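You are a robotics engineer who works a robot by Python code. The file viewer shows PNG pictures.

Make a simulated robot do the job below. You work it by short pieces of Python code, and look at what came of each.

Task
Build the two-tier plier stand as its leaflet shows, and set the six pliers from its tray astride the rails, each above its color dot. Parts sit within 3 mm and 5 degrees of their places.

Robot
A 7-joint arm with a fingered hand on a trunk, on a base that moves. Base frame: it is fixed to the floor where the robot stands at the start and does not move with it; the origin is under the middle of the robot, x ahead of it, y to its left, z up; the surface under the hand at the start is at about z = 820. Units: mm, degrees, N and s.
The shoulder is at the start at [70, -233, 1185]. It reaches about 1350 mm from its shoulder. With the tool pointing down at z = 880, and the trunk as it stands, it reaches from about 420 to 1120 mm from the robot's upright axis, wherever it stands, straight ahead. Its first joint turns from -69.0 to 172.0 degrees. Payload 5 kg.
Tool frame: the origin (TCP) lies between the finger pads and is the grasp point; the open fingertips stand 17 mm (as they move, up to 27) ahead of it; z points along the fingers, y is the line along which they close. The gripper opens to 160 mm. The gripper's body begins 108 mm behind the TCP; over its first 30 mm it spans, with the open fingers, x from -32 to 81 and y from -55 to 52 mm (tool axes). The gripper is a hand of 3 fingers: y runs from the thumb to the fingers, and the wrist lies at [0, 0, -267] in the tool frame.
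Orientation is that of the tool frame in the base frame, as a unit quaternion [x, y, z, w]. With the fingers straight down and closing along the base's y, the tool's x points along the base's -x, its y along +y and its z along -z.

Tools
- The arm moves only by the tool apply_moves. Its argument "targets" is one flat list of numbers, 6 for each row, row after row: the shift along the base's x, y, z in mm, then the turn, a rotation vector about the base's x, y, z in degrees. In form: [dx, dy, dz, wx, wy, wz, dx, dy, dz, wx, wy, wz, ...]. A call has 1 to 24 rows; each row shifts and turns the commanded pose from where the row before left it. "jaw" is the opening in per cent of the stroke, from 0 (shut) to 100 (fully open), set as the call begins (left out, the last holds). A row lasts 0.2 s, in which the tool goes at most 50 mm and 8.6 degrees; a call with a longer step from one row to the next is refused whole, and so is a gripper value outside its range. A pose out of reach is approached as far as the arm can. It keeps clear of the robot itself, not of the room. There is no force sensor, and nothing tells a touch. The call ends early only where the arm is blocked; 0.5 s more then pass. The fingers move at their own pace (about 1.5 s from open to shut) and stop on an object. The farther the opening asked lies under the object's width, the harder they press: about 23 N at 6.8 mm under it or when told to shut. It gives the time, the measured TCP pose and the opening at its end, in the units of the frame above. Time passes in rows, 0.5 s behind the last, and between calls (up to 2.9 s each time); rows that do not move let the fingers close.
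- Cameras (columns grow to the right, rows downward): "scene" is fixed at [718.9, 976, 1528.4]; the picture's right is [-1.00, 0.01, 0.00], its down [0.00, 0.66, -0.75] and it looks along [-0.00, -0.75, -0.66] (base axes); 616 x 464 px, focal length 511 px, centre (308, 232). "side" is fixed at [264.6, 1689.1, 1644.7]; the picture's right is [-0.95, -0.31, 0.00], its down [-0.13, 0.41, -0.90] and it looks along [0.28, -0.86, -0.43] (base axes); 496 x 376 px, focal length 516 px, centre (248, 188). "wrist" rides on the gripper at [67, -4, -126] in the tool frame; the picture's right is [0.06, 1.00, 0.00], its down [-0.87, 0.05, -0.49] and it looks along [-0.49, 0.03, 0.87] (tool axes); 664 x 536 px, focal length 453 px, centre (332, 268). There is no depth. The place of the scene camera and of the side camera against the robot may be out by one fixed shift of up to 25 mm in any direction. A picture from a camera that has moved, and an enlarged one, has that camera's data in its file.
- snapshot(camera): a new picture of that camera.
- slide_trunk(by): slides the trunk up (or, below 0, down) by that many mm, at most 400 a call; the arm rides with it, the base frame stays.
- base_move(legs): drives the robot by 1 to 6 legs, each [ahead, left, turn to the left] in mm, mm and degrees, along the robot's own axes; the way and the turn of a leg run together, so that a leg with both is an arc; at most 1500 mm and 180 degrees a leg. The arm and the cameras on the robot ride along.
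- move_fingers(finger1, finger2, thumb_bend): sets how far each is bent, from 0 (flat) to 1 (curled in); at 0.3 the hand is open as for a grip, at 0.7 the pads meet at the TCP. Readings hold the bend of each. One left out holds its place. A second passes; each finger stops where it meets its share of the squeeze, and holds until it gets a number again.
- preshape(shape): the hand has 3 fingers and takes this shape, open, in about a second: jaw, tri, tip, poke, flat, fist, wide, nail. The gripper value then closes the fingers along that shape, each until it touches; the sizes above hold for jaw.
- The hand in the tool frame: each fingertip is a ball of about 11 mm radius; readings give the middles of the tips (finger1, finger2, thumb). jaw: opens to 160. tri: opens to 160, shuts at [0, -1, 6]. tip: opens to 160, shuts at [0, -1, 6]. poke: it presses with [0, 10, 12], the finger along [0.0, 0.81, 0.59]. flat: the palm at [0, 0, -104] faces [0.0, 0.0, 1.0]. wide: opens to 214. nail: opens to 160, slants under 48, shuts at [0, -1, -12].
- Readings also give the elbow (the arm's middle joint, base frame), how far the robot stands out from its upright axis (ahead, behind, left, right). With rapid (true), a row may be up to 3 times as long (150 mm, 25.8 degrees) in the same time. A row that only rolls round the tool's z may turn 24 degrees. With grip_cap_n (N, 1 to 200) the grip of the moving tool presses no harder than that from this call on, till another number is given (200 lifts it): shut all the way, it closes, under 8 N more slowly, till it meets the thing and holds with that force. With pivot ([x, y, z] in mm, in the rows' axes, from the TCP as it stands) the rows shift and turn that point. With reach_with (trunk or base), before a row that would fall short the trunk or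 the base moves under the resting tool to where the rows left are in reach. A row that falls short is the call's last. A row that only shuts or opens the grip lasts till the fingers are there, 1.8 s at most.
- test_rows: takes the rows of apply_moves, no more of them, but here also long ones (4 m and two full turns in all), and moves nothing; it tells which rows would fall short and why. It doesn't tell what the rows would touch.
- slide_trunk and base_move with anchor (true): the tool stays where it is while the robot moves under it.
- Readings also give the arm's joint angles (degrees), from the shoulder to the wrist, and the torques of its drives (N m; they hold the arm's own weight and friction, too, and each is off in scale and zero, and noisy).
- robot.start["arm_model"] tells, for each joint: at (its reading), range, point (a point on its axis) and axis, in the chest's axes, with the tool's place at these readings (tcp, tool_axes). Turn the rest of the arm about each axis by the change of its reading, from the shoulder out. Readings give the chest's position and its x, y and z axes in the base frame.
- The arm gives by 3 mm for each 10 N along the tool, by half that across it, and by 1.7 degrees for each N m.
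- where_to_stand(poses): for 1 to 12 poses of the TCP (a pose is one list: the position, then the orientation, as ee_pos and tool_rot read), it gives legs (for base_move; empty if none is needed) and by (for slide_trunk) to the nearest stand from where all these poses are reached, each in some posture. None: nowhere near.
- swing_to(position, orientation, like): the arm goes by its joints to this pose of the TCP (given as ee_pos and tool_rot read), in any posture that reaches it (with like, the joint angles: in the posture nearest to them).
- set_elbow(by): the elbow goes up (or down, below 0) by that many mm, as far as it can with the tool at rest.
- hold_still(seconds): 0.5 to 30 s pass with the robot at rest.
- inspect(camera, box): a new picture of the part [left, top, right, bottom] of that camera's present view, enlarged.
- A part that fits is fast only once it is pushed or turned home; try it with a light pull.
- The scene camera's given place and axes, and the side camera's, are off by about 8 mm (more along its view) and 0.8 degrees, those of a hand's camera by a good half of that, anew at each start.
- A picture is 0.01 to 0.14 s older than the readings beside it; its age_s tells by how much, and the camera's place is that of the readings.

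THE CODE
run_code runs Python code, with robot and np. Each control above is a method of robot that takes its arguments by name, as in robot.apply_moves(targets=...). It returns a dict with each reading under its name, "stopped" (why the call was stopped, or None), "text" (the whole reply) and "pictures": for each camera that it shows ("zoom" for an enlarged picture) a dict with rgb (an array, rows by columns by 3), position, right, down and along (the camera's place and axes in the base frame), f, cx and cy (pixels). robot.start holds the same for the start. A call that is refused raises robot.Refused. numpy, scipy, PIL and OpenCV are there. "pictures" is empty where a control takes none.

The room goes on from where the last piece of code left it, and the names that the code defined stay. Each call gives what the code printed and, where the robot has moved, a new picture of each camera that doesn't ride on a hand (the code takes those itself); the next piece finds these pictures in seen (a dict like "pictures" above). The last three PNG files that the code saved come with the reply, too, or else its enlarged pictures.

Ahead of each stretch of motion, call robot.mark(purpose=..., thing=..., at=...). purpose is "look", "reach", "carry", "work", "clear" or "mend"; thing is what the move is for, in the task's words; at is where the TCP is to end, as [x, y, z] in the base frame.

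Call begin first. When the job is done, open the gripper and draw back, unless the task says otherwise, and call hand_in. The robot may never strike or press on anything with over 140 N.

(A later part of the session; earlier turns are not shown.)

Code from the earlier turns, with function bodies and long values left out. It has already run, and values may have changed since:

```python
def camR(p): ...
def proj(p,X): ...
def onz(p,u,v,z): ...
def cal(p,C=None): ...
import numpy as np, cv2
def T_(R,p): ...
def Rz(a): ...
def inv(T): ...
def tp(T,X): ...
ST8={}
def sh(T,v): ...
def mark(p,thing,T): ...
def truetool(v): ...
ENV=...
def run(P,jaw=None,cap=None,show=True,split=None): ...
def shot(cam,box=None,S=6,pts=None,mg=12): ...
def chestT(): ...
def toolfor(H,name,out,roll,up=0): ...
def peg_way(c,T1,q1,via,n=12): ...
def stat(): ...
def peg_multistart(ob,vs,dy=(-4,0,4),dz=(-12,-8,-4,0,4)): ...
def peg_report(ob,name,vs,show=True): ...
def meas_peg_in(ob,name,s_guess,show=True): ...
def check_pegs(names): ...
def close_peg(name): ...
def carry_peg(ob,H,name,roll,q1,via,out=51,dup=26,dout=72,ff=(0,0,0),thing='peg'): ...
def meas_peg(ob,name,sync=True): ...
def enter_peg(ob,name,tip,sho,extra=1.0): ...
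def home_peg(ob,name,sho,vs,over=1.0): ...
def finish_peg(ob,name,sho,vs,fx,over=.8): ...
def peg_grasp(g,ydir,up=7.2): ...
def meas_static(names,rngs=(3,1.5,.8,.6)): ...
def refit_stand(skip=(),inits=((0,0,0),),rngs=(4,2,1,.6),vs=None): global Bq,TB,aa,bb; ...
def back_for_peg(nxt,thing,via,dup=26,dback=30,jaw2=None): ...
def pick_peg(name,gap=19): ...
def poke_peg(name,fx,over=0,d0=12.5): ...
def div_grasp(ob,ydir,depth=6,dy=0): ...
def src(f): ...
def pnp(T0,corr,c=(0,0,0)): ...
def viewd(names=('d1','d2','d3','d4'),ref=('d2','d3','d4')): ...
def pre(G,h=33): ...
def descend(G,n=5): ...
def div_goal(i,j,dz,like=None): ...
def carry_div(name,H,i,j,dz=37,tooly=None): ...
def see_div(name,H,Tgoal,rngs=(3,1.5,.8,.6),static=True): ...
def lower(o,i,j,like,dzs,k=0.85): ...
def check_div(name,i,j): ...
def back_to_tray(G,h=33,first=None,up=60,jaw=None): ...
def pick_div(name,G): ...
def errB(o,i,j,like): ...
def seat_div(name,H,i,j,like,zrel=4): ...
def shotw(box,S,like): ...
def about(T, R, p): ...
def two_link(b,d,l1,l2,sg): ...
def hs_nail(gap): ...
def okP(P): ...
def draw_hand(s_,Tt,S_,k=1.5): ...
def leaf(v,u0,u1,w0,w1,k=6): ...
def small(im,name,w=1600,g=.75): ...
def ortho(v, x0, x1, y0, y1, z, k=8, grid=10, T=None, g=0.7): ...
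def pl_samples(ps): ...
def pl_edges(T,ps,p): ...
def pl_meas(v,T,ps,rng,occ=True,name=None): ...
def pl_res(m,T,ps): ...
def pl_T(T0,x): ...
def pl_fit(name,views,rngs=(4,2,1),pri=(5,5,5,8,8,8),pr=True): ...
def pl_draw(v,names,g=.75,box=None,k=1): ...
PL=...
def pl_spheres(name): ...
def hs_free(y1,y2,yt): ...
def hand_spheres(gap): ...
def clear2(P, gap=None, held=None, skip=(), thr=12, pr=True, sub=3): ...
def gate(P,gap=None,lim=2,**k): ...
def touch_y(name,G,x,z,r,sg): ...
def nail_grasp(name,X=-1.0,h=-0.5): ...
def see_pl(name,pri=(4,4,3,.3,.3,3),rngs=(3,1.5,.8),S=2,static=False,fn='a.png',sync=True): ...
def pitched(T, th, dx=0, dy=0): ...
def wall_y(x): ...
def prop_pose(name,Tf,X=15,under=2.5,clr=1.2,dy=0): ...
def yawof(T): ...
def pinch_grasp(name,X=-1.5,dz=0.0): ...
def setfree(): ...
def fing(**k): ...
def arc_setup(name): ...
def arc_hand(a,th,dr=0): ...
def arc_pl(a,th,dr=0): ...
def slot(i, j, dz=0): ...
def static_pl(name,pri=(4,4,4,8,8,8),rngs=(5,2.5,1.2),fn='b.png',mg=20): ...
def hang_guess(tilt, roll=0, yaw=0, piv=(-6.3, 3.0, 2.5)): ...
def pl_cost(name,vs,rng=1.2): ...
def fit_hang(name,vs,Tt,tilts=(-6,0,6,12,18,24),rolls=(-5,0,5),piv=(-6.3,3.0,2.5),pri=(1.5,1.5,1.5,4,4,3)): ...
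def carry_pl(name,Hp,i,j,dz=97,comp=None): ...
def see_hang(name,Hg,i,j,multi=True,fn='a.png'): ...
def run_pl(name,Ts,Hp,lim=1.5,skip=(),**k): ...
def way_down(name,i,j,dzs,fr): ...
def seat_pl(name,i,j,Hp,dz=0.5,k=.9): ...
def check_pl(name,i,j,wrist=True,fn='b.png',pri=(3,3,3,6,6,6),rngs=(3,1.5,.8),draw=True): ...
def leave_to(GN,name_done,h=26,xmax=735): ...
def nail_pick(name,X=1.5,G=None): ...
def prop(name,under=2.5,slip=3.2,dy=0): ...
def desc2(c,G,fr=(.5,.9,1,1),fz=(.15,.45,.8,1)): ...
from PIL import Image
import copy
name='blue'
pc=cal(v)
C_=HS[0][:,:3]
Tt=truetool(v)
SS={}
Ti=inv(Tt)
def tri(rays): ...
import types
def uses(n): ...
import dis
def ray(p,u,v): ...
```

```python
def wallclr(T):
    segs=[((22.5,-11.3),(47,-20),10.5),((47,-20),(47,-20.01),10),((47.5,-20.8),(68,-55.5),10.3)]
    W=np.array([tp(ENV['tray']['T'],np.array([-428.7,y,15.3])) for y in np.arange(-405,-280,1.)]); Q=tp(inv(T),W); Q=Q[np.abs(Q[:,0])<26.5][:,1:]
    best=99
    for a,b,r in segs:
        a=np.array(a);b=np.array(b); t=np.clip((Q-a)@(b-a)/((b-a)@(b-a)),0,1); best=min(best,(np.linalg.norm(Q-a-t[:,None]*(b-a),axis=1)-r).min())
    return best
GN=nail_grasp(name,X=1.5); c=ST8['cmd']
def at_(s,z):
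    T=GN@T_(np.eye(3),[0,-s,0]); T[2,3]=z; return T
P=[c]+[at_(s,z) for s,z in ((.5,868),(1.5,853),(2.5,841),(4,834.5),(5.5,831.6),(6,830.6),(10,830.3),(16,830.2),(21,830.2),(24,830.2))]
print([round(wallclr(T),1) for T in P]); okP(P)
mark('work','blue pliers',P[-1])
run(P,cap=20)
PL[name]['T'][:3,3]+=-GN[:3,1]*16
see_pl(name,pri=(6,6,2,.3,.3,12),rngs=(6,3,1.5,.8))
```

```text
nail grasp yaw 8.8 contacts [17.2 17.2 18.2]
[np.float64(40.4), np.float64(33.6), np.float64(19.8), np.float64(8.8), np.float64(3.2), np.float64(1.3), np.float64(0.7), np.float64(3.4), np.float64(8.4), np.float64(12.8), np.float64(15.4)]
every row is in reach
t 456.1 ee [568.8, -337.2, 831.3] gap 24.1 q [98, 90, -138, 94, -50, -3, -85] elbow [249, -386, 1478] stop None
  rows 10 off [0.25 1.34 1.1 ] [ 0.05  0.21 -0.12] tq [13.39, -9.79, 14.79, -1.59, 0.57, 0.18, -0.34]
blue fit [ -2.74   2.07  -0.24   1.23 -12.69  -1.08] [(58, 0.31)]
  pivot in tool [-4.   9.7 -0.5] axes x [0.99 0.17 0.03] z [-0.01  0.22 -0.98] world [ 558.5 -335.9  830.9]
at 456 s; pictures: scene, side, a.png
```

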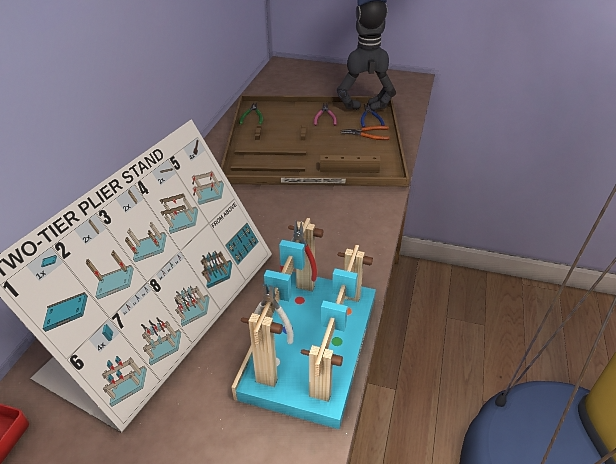

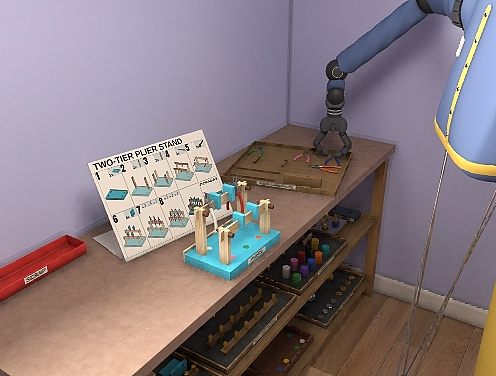

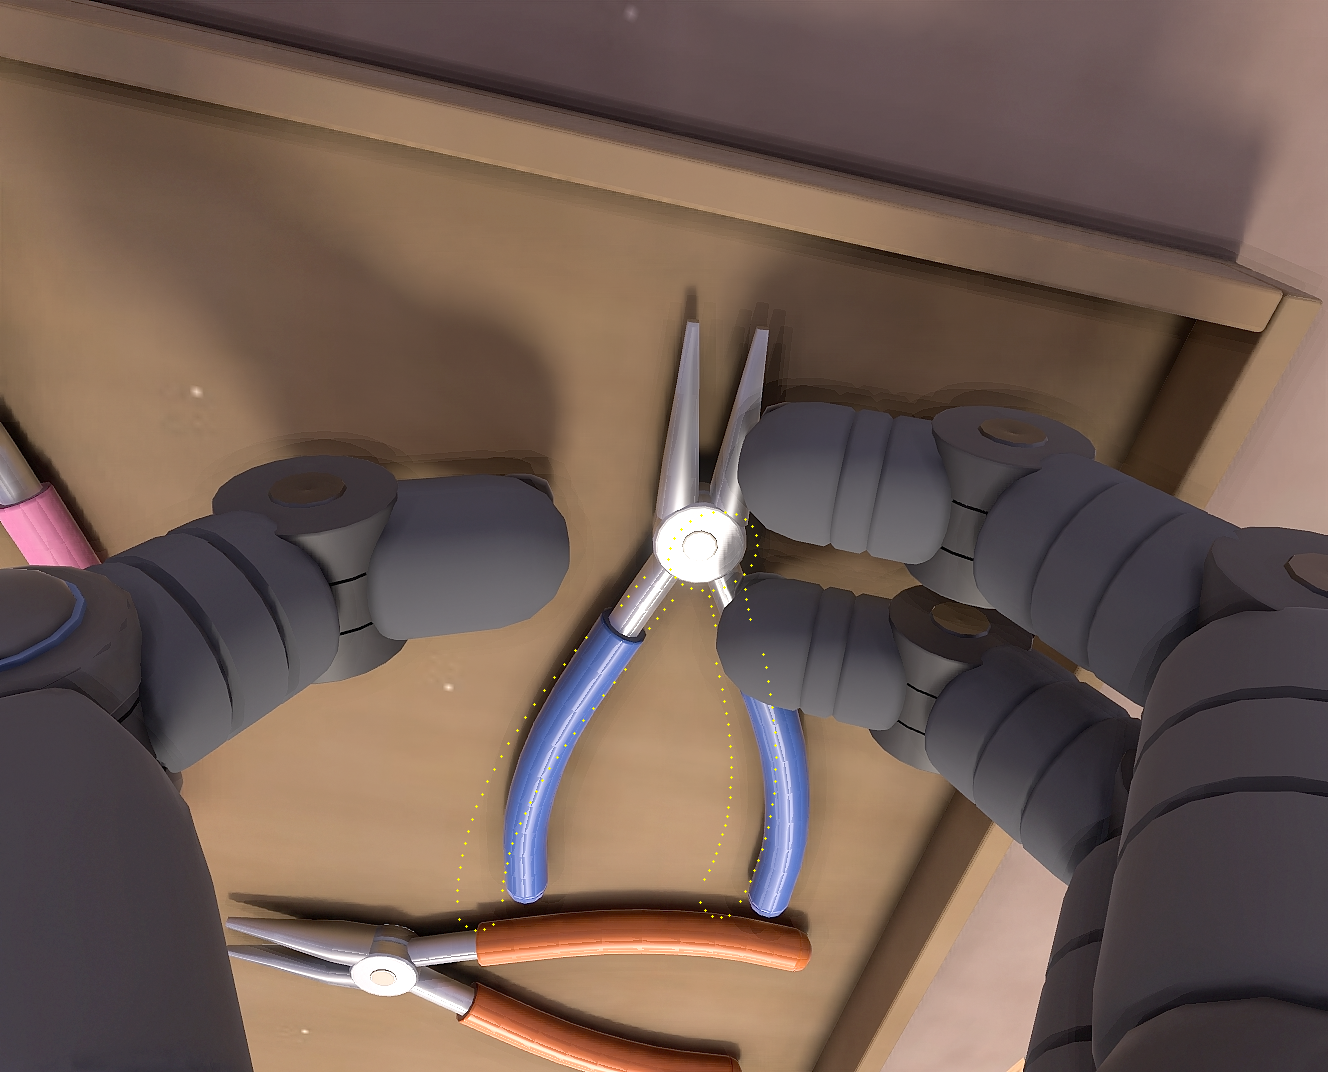

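```python
T0=PL['pink']['T']
def flatT(x,y,yaw): return T_(Rz(yaw),[x,y,830.9])
PL[name]['T']=flatT(560.3,-337,-83)
see_pl(name,pri=(4,4,1,.3,.3,5),rngs=(3,1.5,.8))
print(PL[name]['T'].round(2), yawof(PL[name]['T']))
GN=nail_grasp(name,X=1.5); print(GN.round(2), wallclr(GN)); print(ST8['cmd'].round(2))
```

```text
blue fit [-0.23  0.43 -1.24  0.24 -0.09 -2.26] [(97, 0.01)]
  pivot in tool [-3.3  8.2  0.9] axes x [1.   0.05 0.  ] z [ 0.  0. -1.] world [ 560.1 -336.6  829.7]
[[   0.08    1.     -0.    560.07]
 [  -1.      0.08   -0.   -336.57]
 [  -0.      0.      1.    829.66]
 [   0.      0.      0.      1.  ]] -85.26047941009432
nail grasp yaw 8.8 contacts [17.2 17.2 18.2]
[[   0.23   -0.97    0.    559.67]
 [  -0.97   -0.23    0.   -338.17]
 [  -0.     -0.     -1.    824.75]
 [   0.      0.      0.      1.  ]] 3.7000771109573485
[[   0.13   -0.99   -0.    568.65]
 [  -0.99   -0.13    0.   -338.75]
 [  -0.      0.     -1.    830.54]
 [   0.      0.      0.      1.  ]]
at 456 s; pictures: a.png
```

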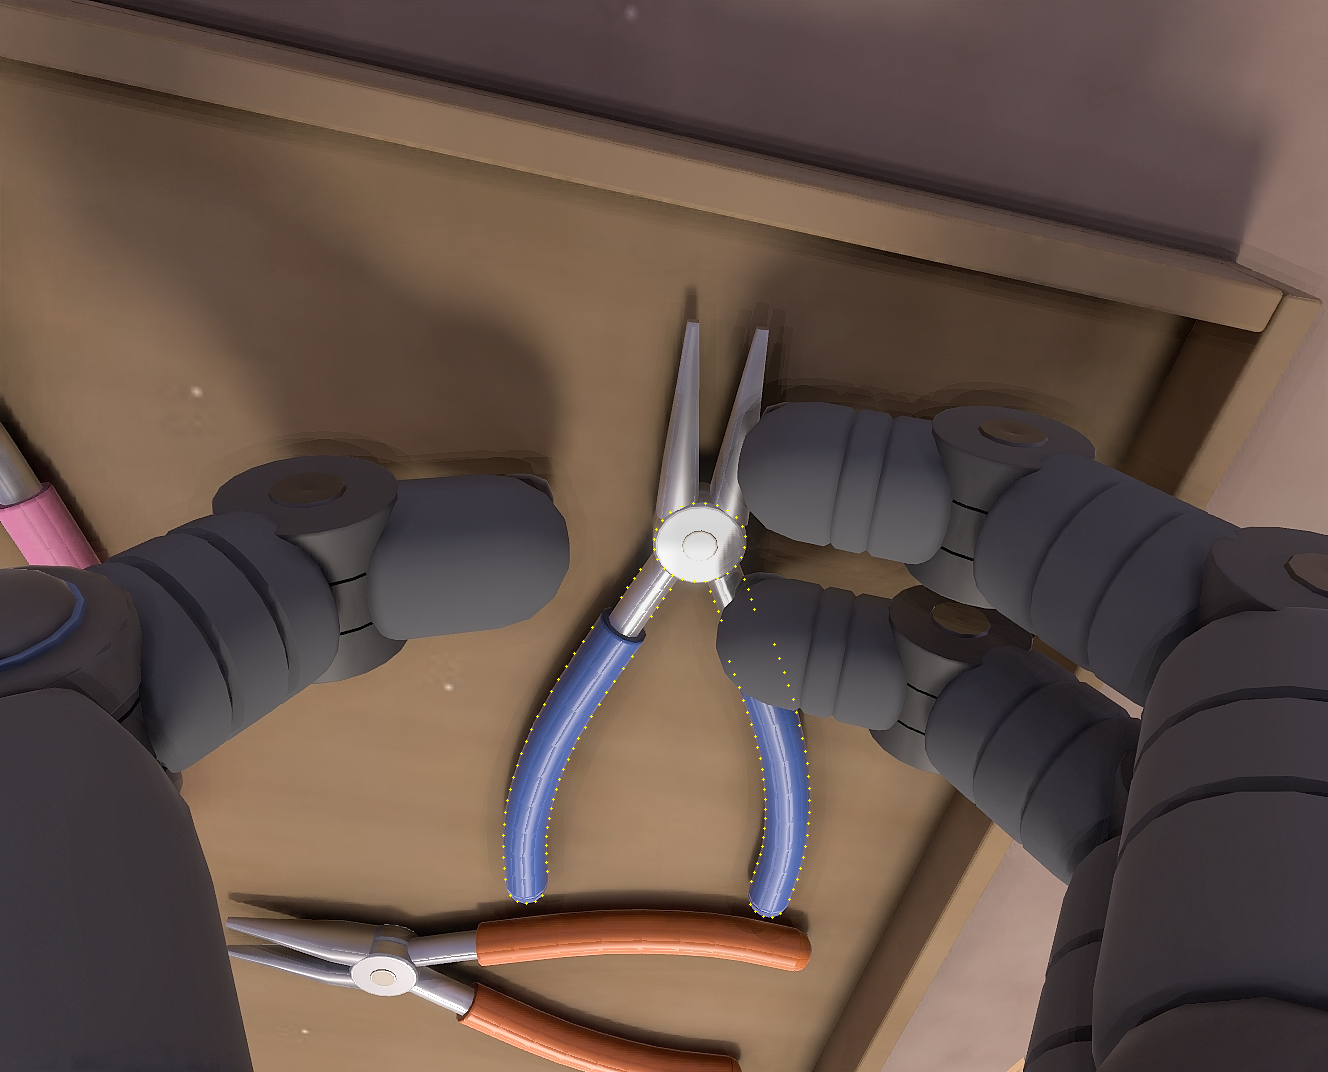

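```python
mark('reach','blue pliers',GN)
del ENV['lwall']
ok=nail_pick(name); print(ok)
if ok is not False and ST8['r']['finger_gap']<17 and ST8['r']['finger_gap']>6:
    prop(name,under=2.5,dy=0)
```

```text
nail grasp yaw 8.8 contacts [17.2 17.2 18.2]
clear 6 {'blue': (0.8, 0.0, [-15, 23, -12]), 'table': (3.0, 6.0, [15, 23, -12]), 'tray': (-1.1, 6.0, [15, 23, -12])}
every row is in reach
Traceback (most recent call last):
  File "code210", line 4, in <module>
    ok=nail_pick(name); print(ok)
  File "code174", line 4, in nail_pick
    P=[c]+[sh(GN,[0,0,z]) for z in(h*.85,h*.55,h*.3,h*.13,h*.04,0)]; gate(P,24,lim=-.6); run(P)
                                                                     ~~~~^^^^^^^^^^^^^^
  File "code156", line 50, in gate
    cl=clear2(P,gap,**k); okP(P); bad={a:b for a,b in cl.items() if b[0]<lim}; assert not bad,bad
                                                                                      ^^^^^^^
AssertionError: {'tray': (-1.1, 6.0, [15, 23, -12])}
at 456 s; pictures: scene, side
```

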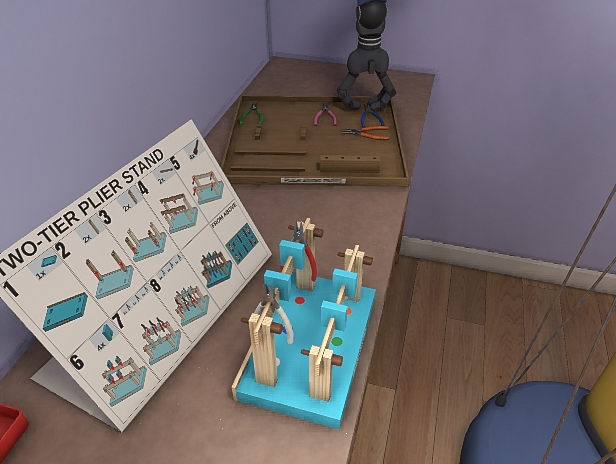

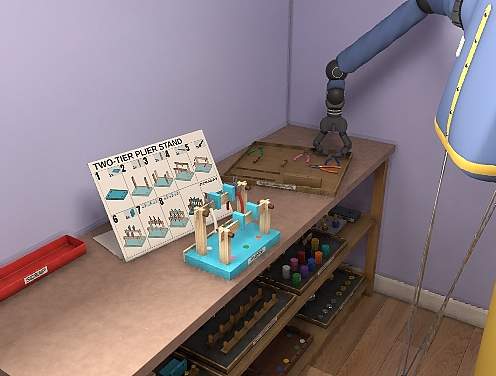

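```python
G=GN.copy(); G[2,3]=825.4
ok=nail_pick(name,G=G); print(ok)
if 6<ST8['r']['finger_gap']<17:
    prop(name,under=2.5,dy=0)
```

```text
clear 6 {'blue': (0.8, 0.0, [-15, 23, -12]), 'table': (3.7, 6.0, [15, 23, -12]), 'tray': (-0.4, 6.0, [15, 23, -12])}
every row is in reach
t 457.7 ee [560.7, -337.0, 829.0] gap 23.4 q [97, 91, -138, 94, -49, -2, -91] elbow [245, -384, 1477] stop None
  rows 6 off [1.03 1.17 3.6 ] [ 0.69  0.53 -0.17] tq [10.46, -5.41, 8.01, -2.32, -0.15, -0.08, -0.58]
Traceback (most recent call last):
  File "code211", line 3, in <module>
    ok=nail_pick(name,G=G); print(ok)
  File "code174", line 5, in nail_pick
    assert np.linalg.norm(now()[:3,3]-GN[:3,3])<3.5
           ^^^^^^^^^^^^^^^^^^^^^^^^^^^^^^^^^^^^^^^^
AssertionError
at 458 s; pictures: scene, side
```

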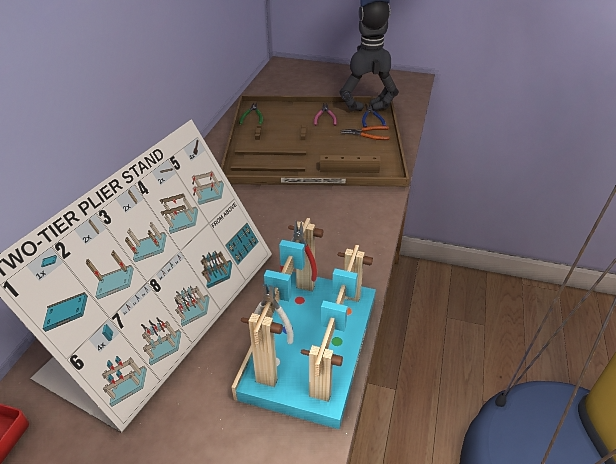

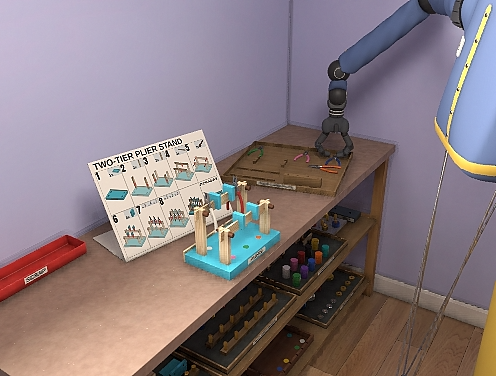

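```python
sv=copy.deepcopy(PL)
see_pl(name,pri=(4,4,3,.3,.3,5),rngs=(3,1.5,.8),sync=False)
print(ST8['r']['fingertips'])
v=shot('wrist',S=2); Tt=truetool(v)
ims=[]
for cam in ('scene','side'):
    s=shot(cam,pts=tp(Tt,C_[(C_[:,2]>-55)]),mg=8); im=s['rgb'].copy()
    im=(255*(im/255.)**0.55).astype(np.uint8)
    ims.append(np.array(Image.fromarray(im).resize((im.shape[1]*3,im.shape[0]*3),Image.LANCZOS)))
Image.fromarray(ims[0]).save('b.png');Image.fromarray(ims[1]).save('c.png')
```

```text
blue fit [ 2.2   0.38  0.65 -0.59  0.14  3.9 ] [(59, 0.25)]
  pivot in tool [-1.2 -2.7 -4.2] axes x [ 1.    0.08 -0.01] z [-0.01 -0.   -1.  ] world [ 562.3 -336.2  830.3]
[[14.8, 23.4, -10.9], [-15.1, 20.3, -14.1], [0.3, -23.4, -12.9]]
at 458 s; pictures: a.png, b.png, c.png
```

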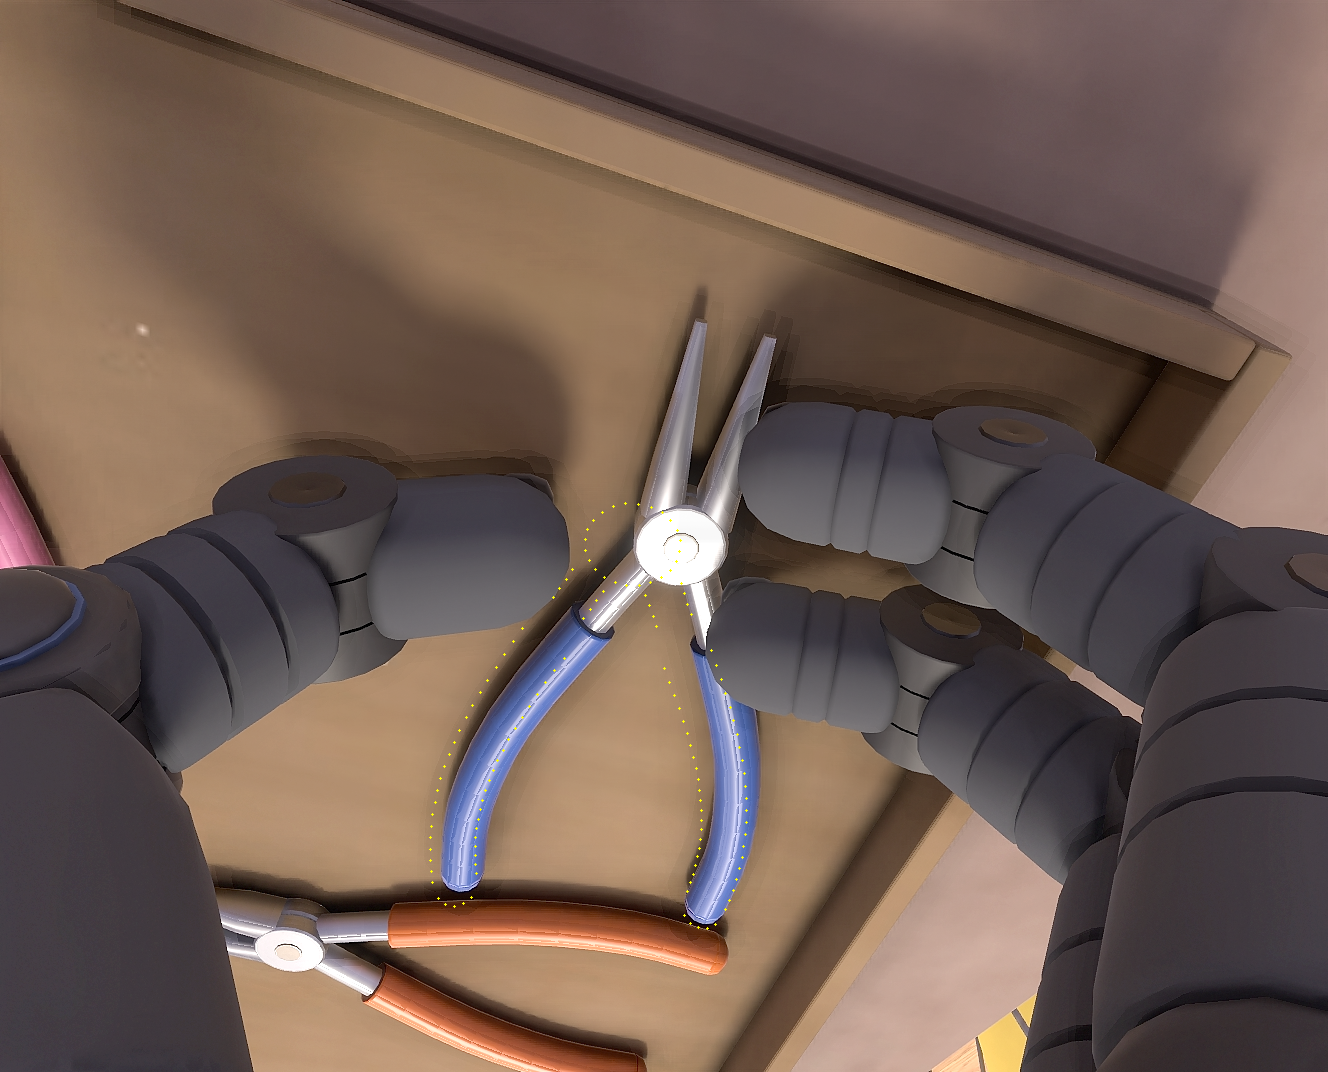

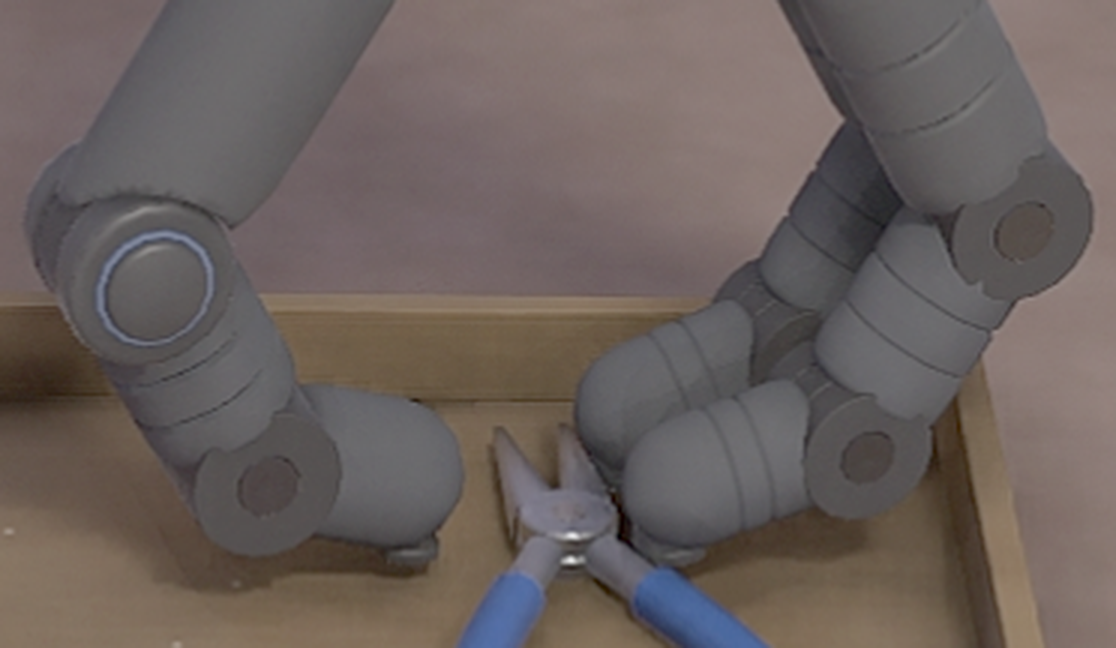

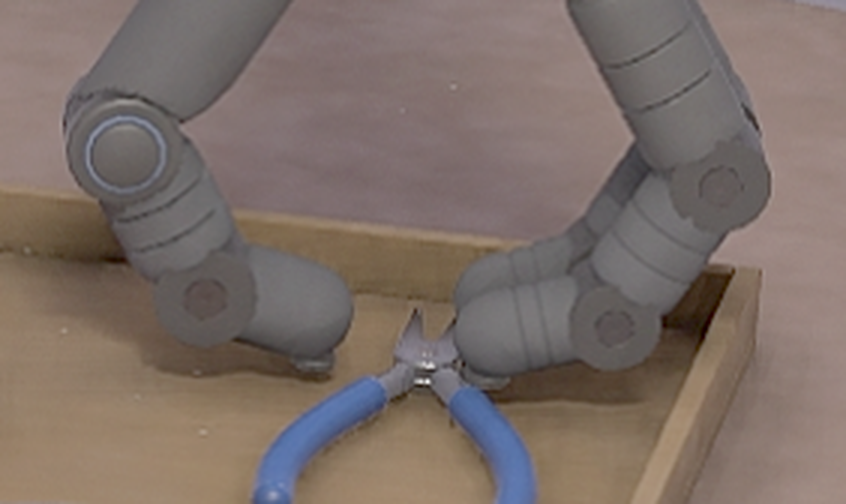

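```python
PL[name]['T']=flatT(555.3,-336.5,-88)
see_pl(name,pri=(4,4,2,.5,.5,5),rngs=(3,1.5,.8),sync=False)
print(PL[name]['T'].round(2), yawof(PL[name]['T']))
GN=nail_grasp(name,X=1.5); print(GN.round(2), wallclr(GN)); print(ST8['cmd'].round(2)); print(Tt.round(2))
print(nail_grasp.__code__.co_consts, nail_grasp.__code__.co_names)
Sx=pl_spheres(name)
for X in range(-30,34,4):
    k=np.abs(Sx[:,0]-X)<2
    if k.any(): print(X,(Sx[k,1]+Sx[k,3]).max().round(1),(Sx[k,2]+Sx[k,3]).max().round(1))
```

```text
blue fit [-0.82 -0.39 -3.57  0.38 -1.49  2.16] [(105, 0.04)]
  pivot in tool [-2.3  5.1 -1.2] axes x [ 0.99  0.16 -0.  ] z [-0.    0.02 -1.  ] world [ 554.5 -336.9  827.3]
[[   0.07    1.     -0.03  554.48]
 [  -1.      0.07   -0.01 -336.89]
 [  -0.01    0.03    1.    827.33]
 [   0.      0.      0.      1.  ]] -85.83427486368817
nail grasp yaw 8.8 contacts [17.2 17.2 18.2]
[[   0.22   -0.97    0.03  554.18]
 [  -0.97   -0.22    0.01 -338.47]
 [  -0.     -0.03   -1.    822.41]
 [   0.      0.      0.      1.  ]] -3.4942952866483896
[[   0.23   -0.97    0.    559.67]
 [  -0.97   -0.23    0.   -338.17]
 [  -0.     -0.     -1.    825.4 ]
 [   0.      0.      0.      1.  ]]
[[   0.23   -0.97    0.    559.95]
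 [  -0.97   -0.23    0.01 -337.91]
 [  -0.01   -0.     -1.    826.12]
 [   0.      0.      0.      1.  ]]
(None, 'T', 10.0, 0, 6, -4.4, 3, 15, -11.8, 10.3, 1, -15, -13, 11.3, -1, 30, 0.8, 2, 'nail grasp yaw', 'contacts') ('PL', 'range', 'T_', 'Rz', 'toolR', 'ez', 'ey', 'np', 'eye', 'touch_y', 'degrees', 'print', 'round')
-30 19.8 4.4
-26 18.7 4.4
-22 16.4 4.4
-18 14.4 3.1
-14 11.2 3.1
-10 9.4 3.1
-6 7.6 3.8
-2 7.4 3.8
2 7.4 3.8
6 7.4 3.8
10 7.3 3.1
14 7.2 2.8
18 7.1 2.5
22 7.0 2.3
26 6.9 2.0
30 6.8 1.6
at 458 s; pictures: a.png
```

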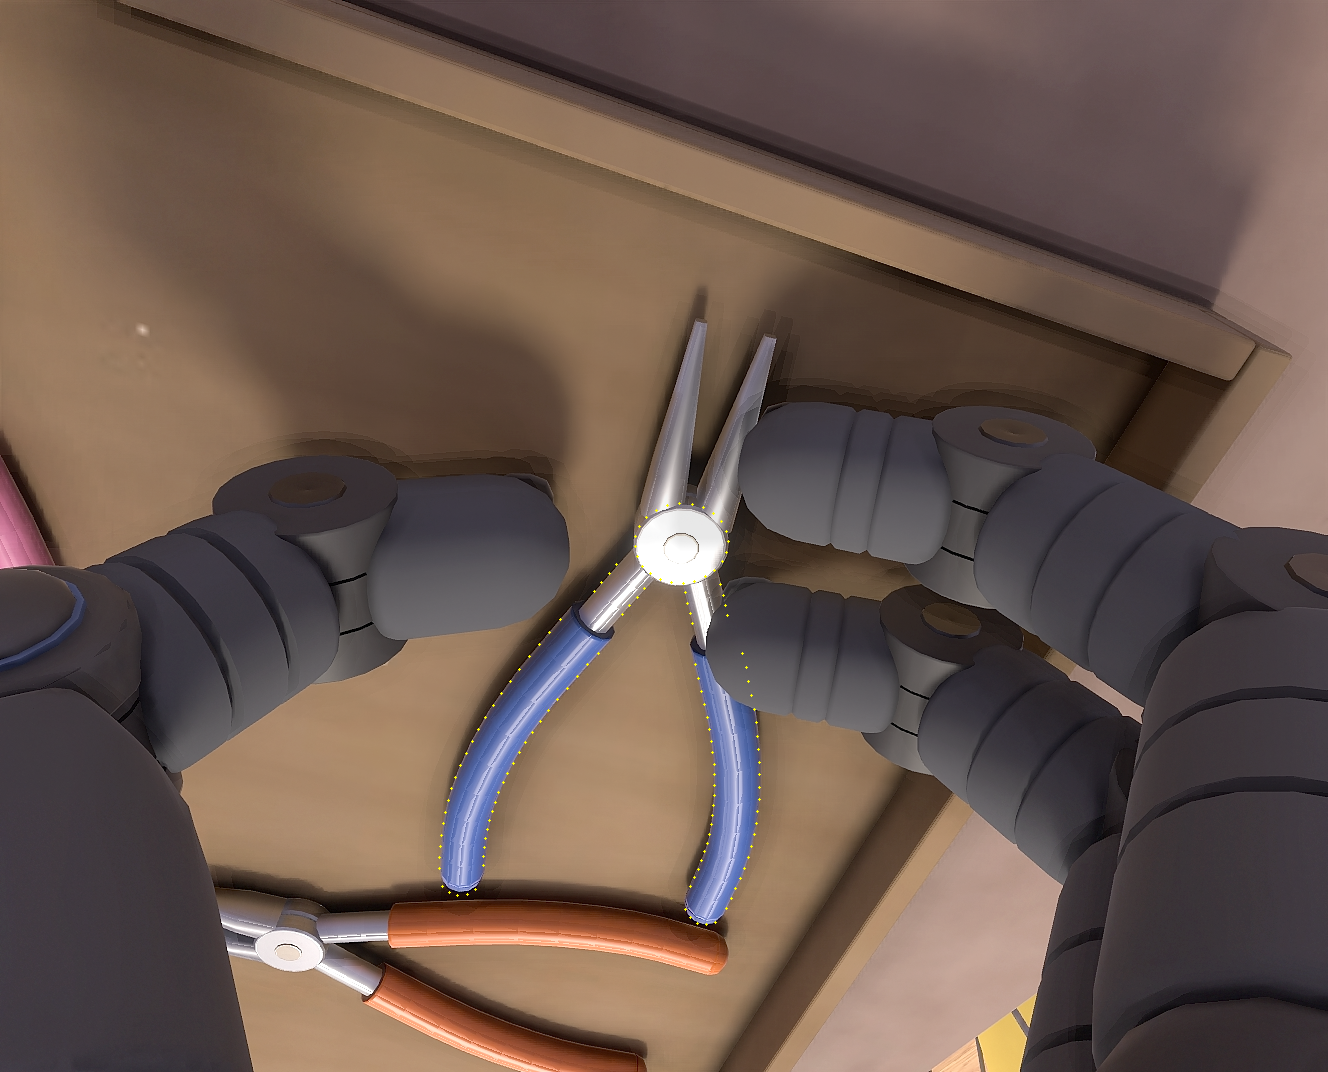

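```python
c=ST8['cmd'].copy(); dv=-c[:3,1]
P=[c,sh(c,dv*3+[0,0,.8]),sh(c,dv*8+[0,0,1.2]),sh(c,dv*11.5+[0,0,1.2]),sh(c,dv*12+[0,0,4]),sh(c,dv*11.5+[0,0,9]),sh(c,dv*9+[0,0,12])]
mark('mend','blue pliers',P[-1])
run(P)
print(ST8['r']['fingertips'])
best=None
v=shot('wrist',S=2); Image.fromarray(v['rgb']).save('b.png')
PL[name]['T']=flatT(565.5,-334.5,-84)
see_pl(name,pri=(4,4,2,.3,.3,5),rngs=(4,2,1,.8))
```

```text
t 459.4 ee [568.2, -336.0, 835.2] gap 32.6 q [97, 91, -137, 95, -50, -3, -91] elbow [245, -384, 1477] stop None
  rows 6 off [-0.22  0.07 -2.22] [ 0.23  0.31 -0.01] tq [14.34, -7.92, 15.59, -0.63, 0.08, 0.39, -0.4]
[[15.4, 22.2, -12.9], [-15.2, 27.7, -7.0], [0.3, -23.4, -12.9]]
blue fit [ 1.84  1.79 -0.83  1.5   0.06  2.59] [(56, 0.18)]
  pivot in tool [-3.6  0.1  7.1] axes x [1.   0.09 0.02] z [ 0.02  0.   -1.  ] world [ 567.3 -332.7  830.1]
at 459 s; pictures: scene, side, b.png, a.png
```

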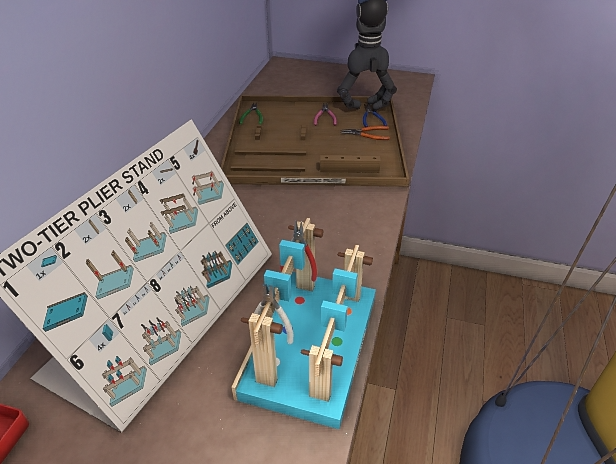

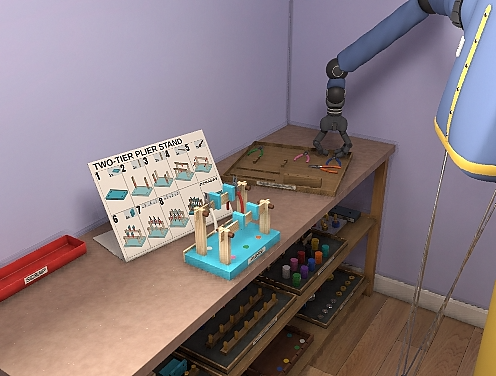

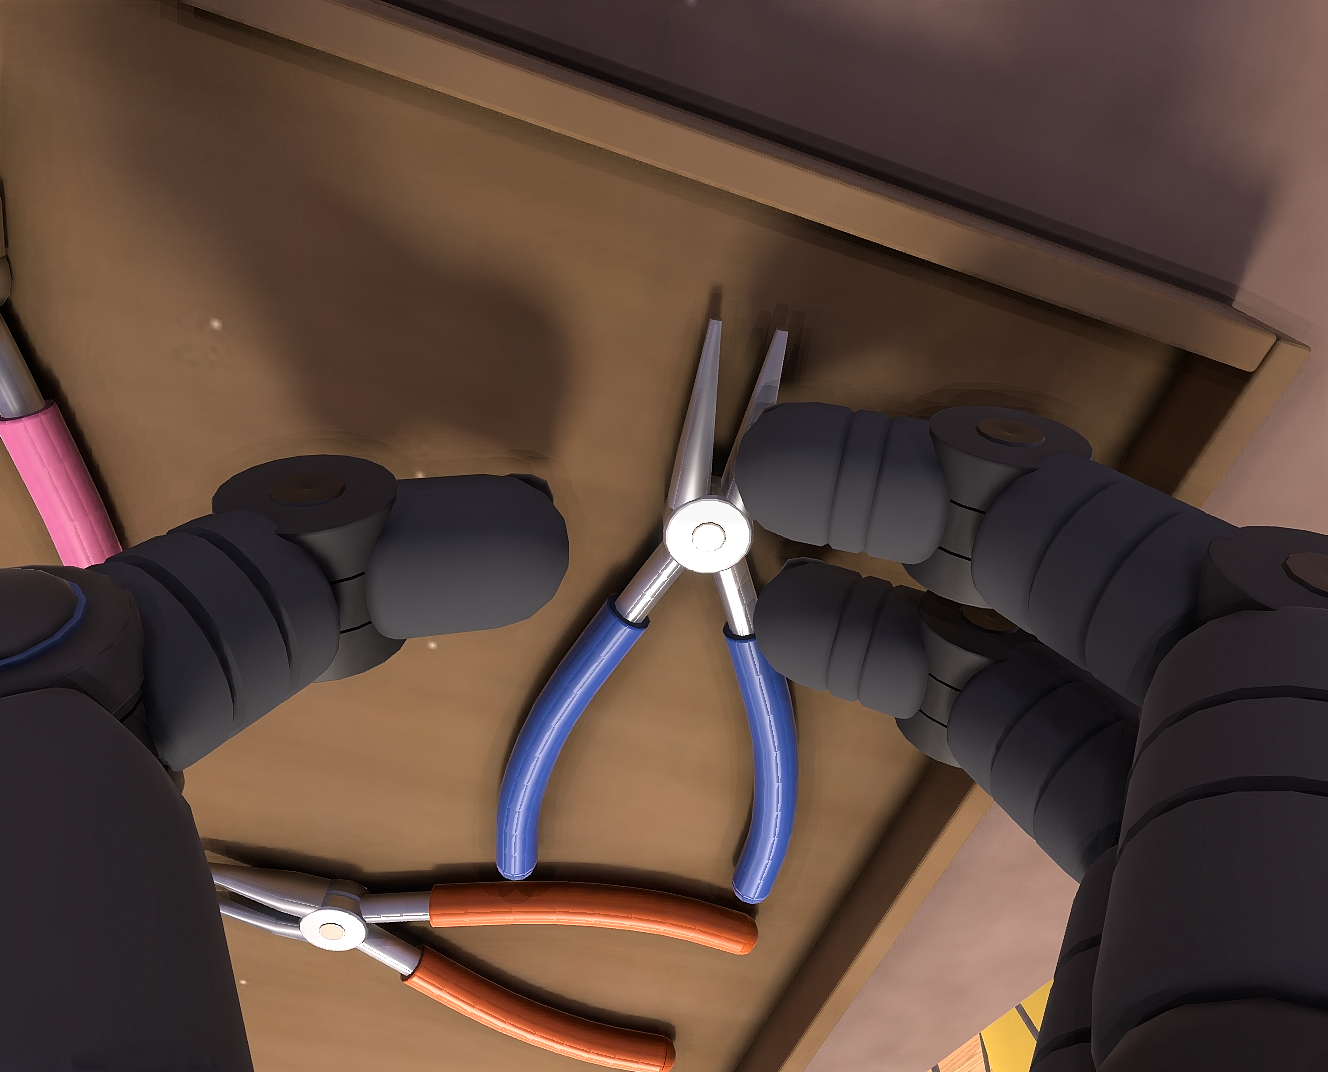

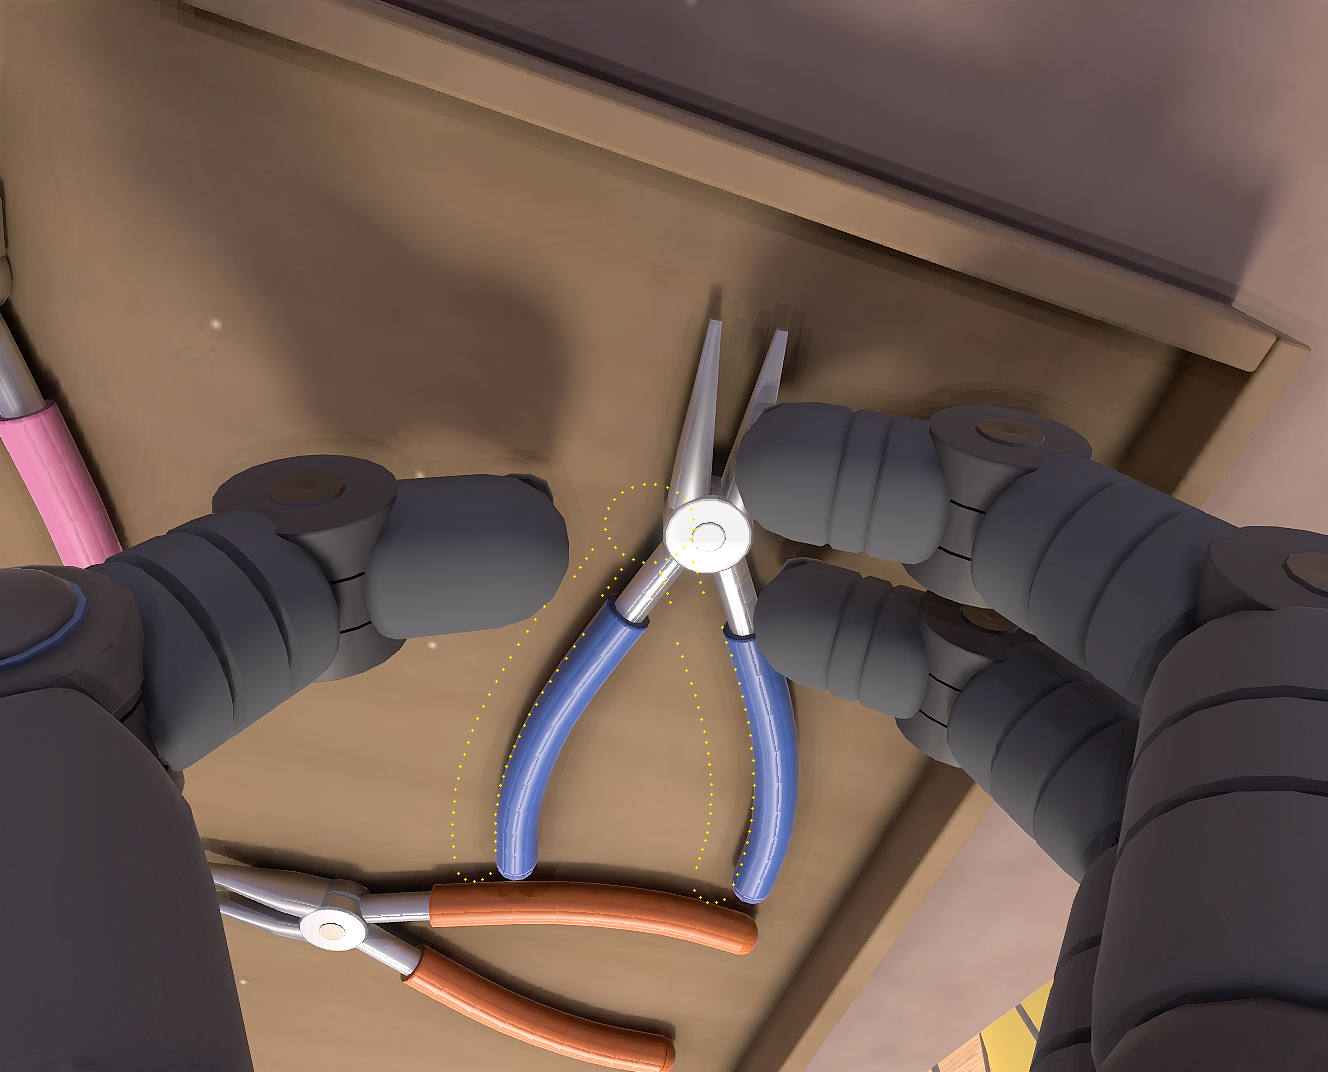

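```python
PL[name]['T']=flatT(558.3,-335,-85)
see_pl(name,pri=(4,4,2,.5,.5,5),rngs=(3,1.5,.8))
print(PL[name]['T'].round(2), yawof(PL[name]['T']))
v=shot('wrist',S=2); Tt=truetool(v)
ims=[]
for cam in ('scene','side'):
    s=shot(cam,pts=tp(Tt,C_[(C_[:,2]>-55)]),mg=12); im=s['rgb'].copy()
    im=(255*(im/255.)**0.55).astype(np.uint8)
    ims.append(np.array(Image.fromarray(im).resize((im.shape[1]*3,im.shape[0]*3),Image.LANCZOS)))
Image.fromarray(ims[0]).save('b.png');Image.fromarray(ims[1]).save('c.png')
print(ST8['r']['bend'],ST8['r']['text'])
```

```text
blue fit [-1.64 -0.2   2.15  0.5  -1.33  0.49] [(71, 0.43)]
  pivot in tool [-3.8 10.8  3.9] axes x [0.99 0.14 0.  ] z [-0.    0.02 -1.  ] world [ 556.7 -335.2  833. ]
[[   0.1     1.     -0.02  556.66]
 [  -1.      0.1    -0.01 -335.2 ]
 [  -0.01    0.02    1.    833.05]
 [   0.      0.      0.      1.  ]] -84.5015082445831
[0.7, 0.64, 0.55] time: 459.4
ee_pos: [568.2, -336.0, 835.2]
tool_rot: [0.785, -0.619, -0.004, -0.002]
finger_gap: 32.6
shape: nail
bend: [0.7, 0.64, 0.55]
fingertips: [[15.4, 22.2, -12.9], [-15.2, 27.7, -7.0], [0.3, -23.4, -12.9]]
joint angles: [97.0, 91.1, -136.7, 94.9, -50.4, -3.3, -90.8]
joint torques: [14.34, -7.92, 15.59, -0.63, 0.08, 0.39, -0.4]
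elbow: [244.8, -383.6, 1477.3]
joints allow a turn about the tool's z of: [260.0, -80.0]
trunk travel left (down, up): [-892.0, 48.0]
robot x, y, heading: [18.6, 381.4, 10.1]
stands out: [506.0, 280.0, 280.0, 893.0]
chest position: [21.0, 372.9, 1501.7]
chest axes: [[0.9849, 0.173, -0.0016], [-0.173, 0.9849, 0.007], [0.0028, -0.0066, 1.0]]
at 459 s; pictures: a.png, b.png, c.png
```

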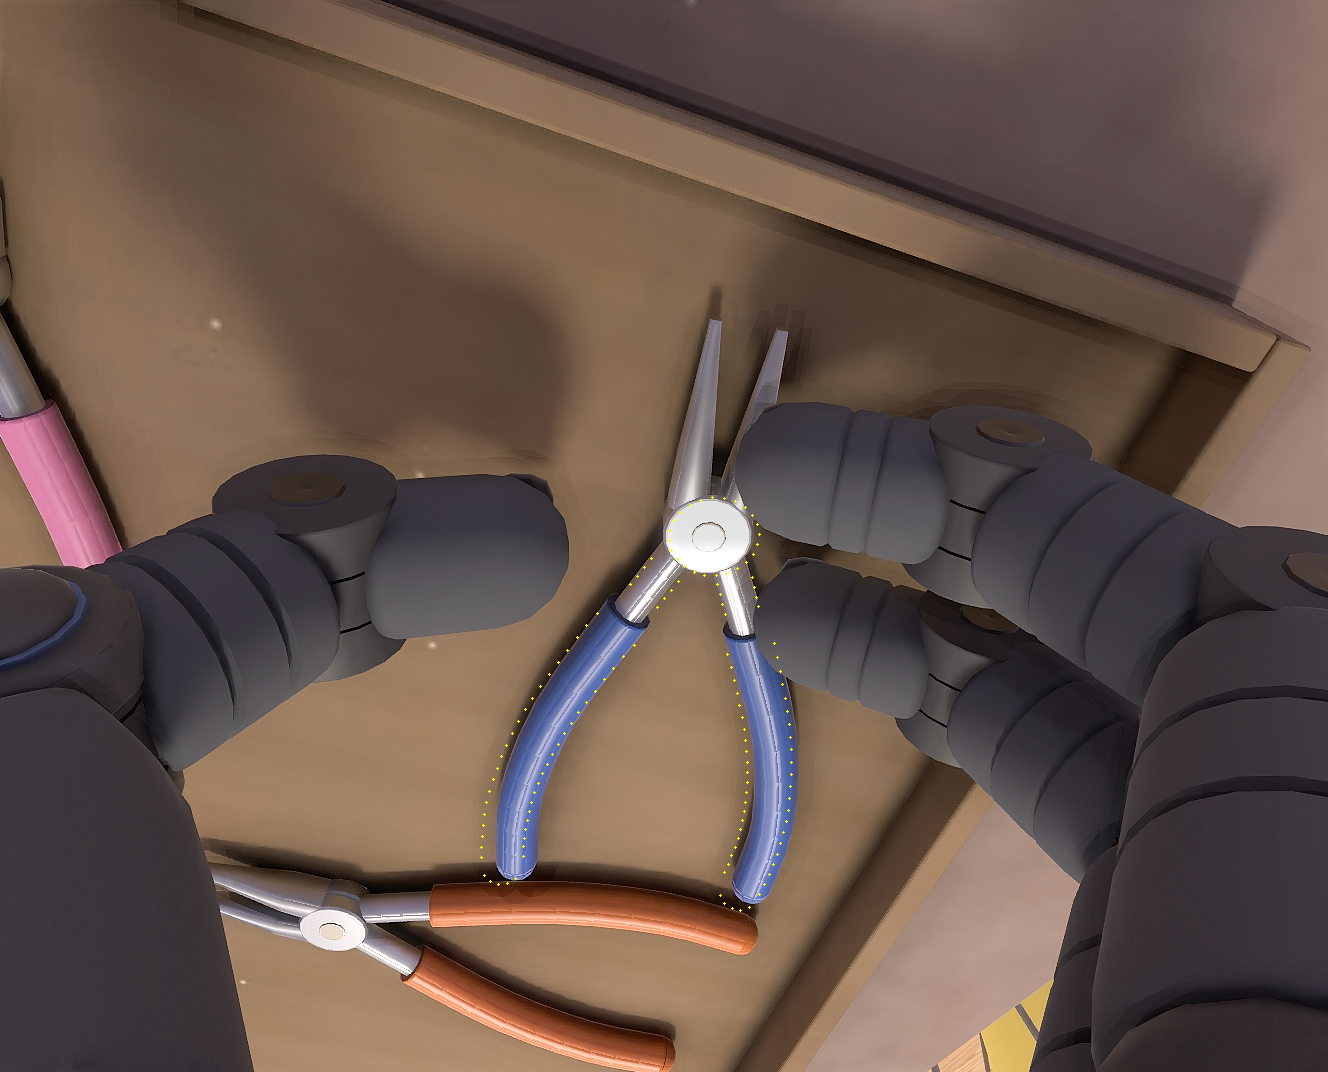

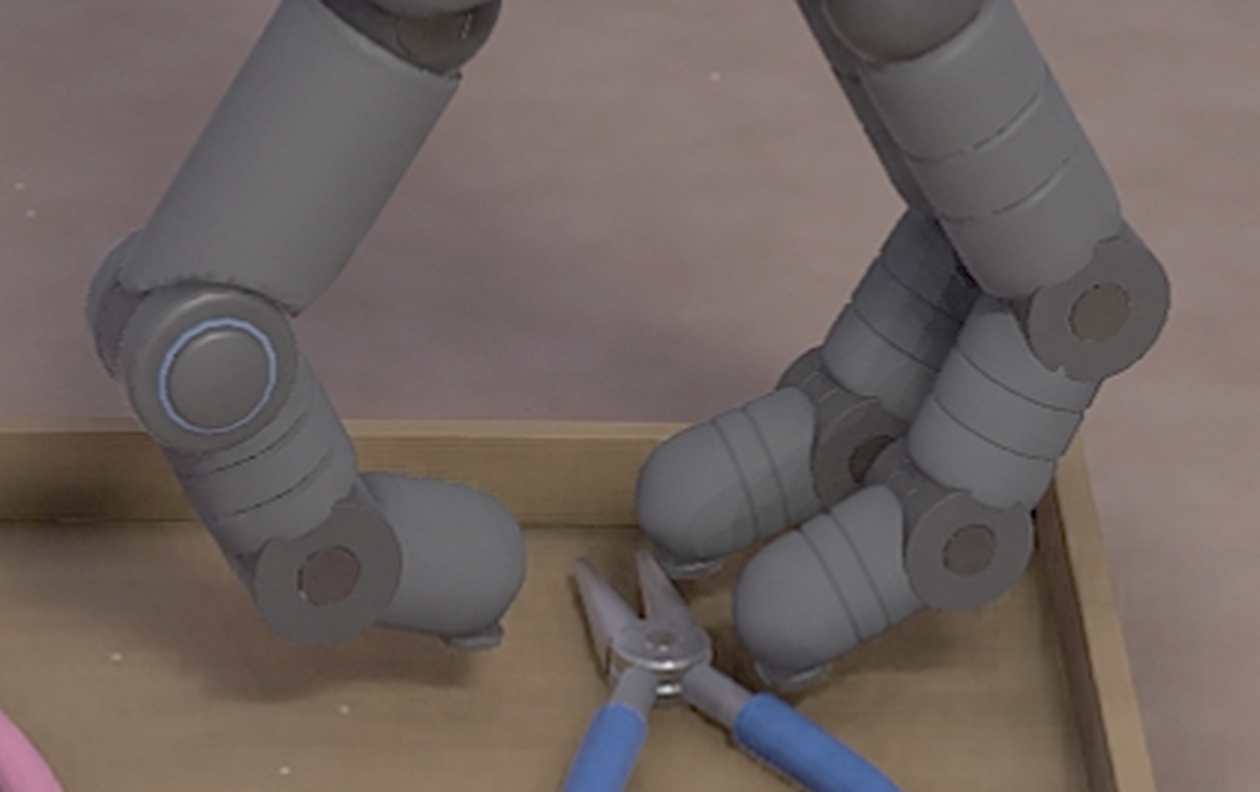

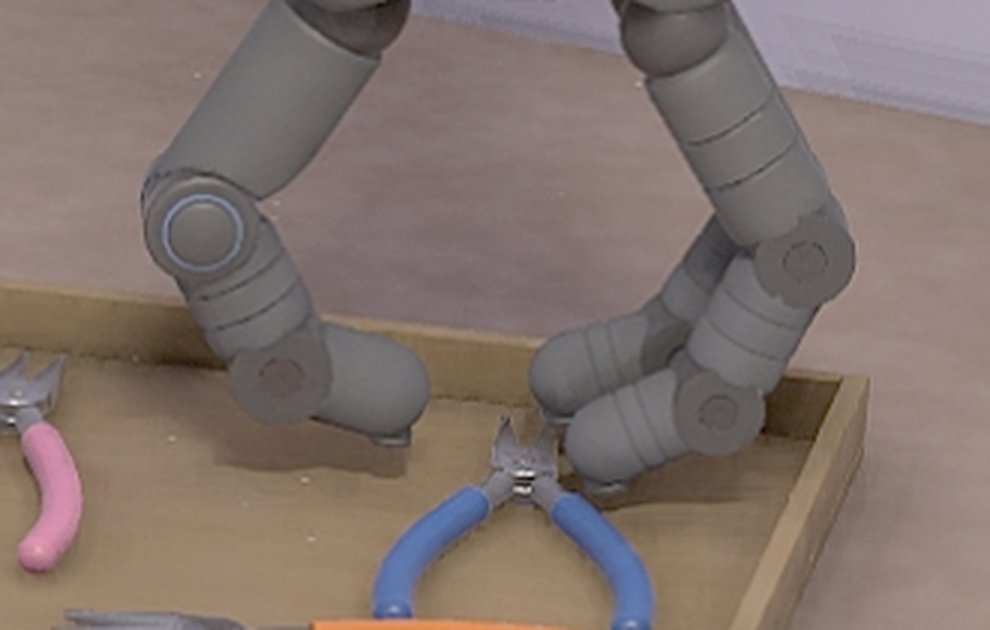

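```python
def init_flat(name,v,pv,h1,h2):
    pc=cal(v); Tt=truetool(v); off=ST8['cmd']@inv(Tt)
    p=onz(pc,*pv,834.65); e=(onz(pc,*h1,830.9)+onz(pc,*h2,830.9))/2
    PL[name]['T']=flatT(p[0],p[1],np.degrees(np.arctan2(p[1]-e[1],p[0]-e[0]))); print('init',p.round(1),yawof(PL[name]['T']).round(1))
init_flat(name,v,(708,537),(517,868),(750,890))
see_pl(name,pri=(3,3,3,.3,.3,3),rngs=(2,1,.8))
print(PL[name]['T'].round(2), yawof(PL[name]['T']))
GN=nail_grasp(name,X=1.5); print(GN.round(2), wallclr(GN)); print(ST8['cmd'].round(2)); print(Tt.round(2))
```

```text
init [ 557.1 -334.1  834.6] -82.0
blue fit [ 0.05 -0.49  0.03  0.28 -0.13 -0.15] [(99, 0.01)]
  pivot in tool [-4.3 10.1  5.9] axes x [1.  0.1 0. ] z [ 0.  0. -1.] world [ 557.2 -334.6  830.9]
[[   0.14    0.99   -0.    557.15]
 [  -0.99    0.14   -0.   -334.57]
 [  -0.      0.      1.    830.93]
 [   0.      0.      0.      1.  ]] -82.18898553326342
nail grasp yaw 8.8 contacts [17.2 17.2 18.2]
[[   0.29   -0.96    0.    556.85]
 [  -0.96   -0.29    0.   -336.19]
 [  -0.     -0.     -1.    826.02]
 [   0.      0.      0.      1.  ]] 1.2193314664345944
[[   0.23   -0.97    0.    567.95]
 [  -0.97   -0.23    0.   -336.44]
 [  -0.     -0.     -1.    836.85]
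 [   0.      0.      0.      1.  ]]
[[   0.23   -0.97    0.    567.95]
 [  -0.97   -0.23    0.   -336.44]
 [  -0.     -0.     -1.    836.85]
 [   0.      0.      0.      1.  ]]
at 459 s; pictures: a.png
```

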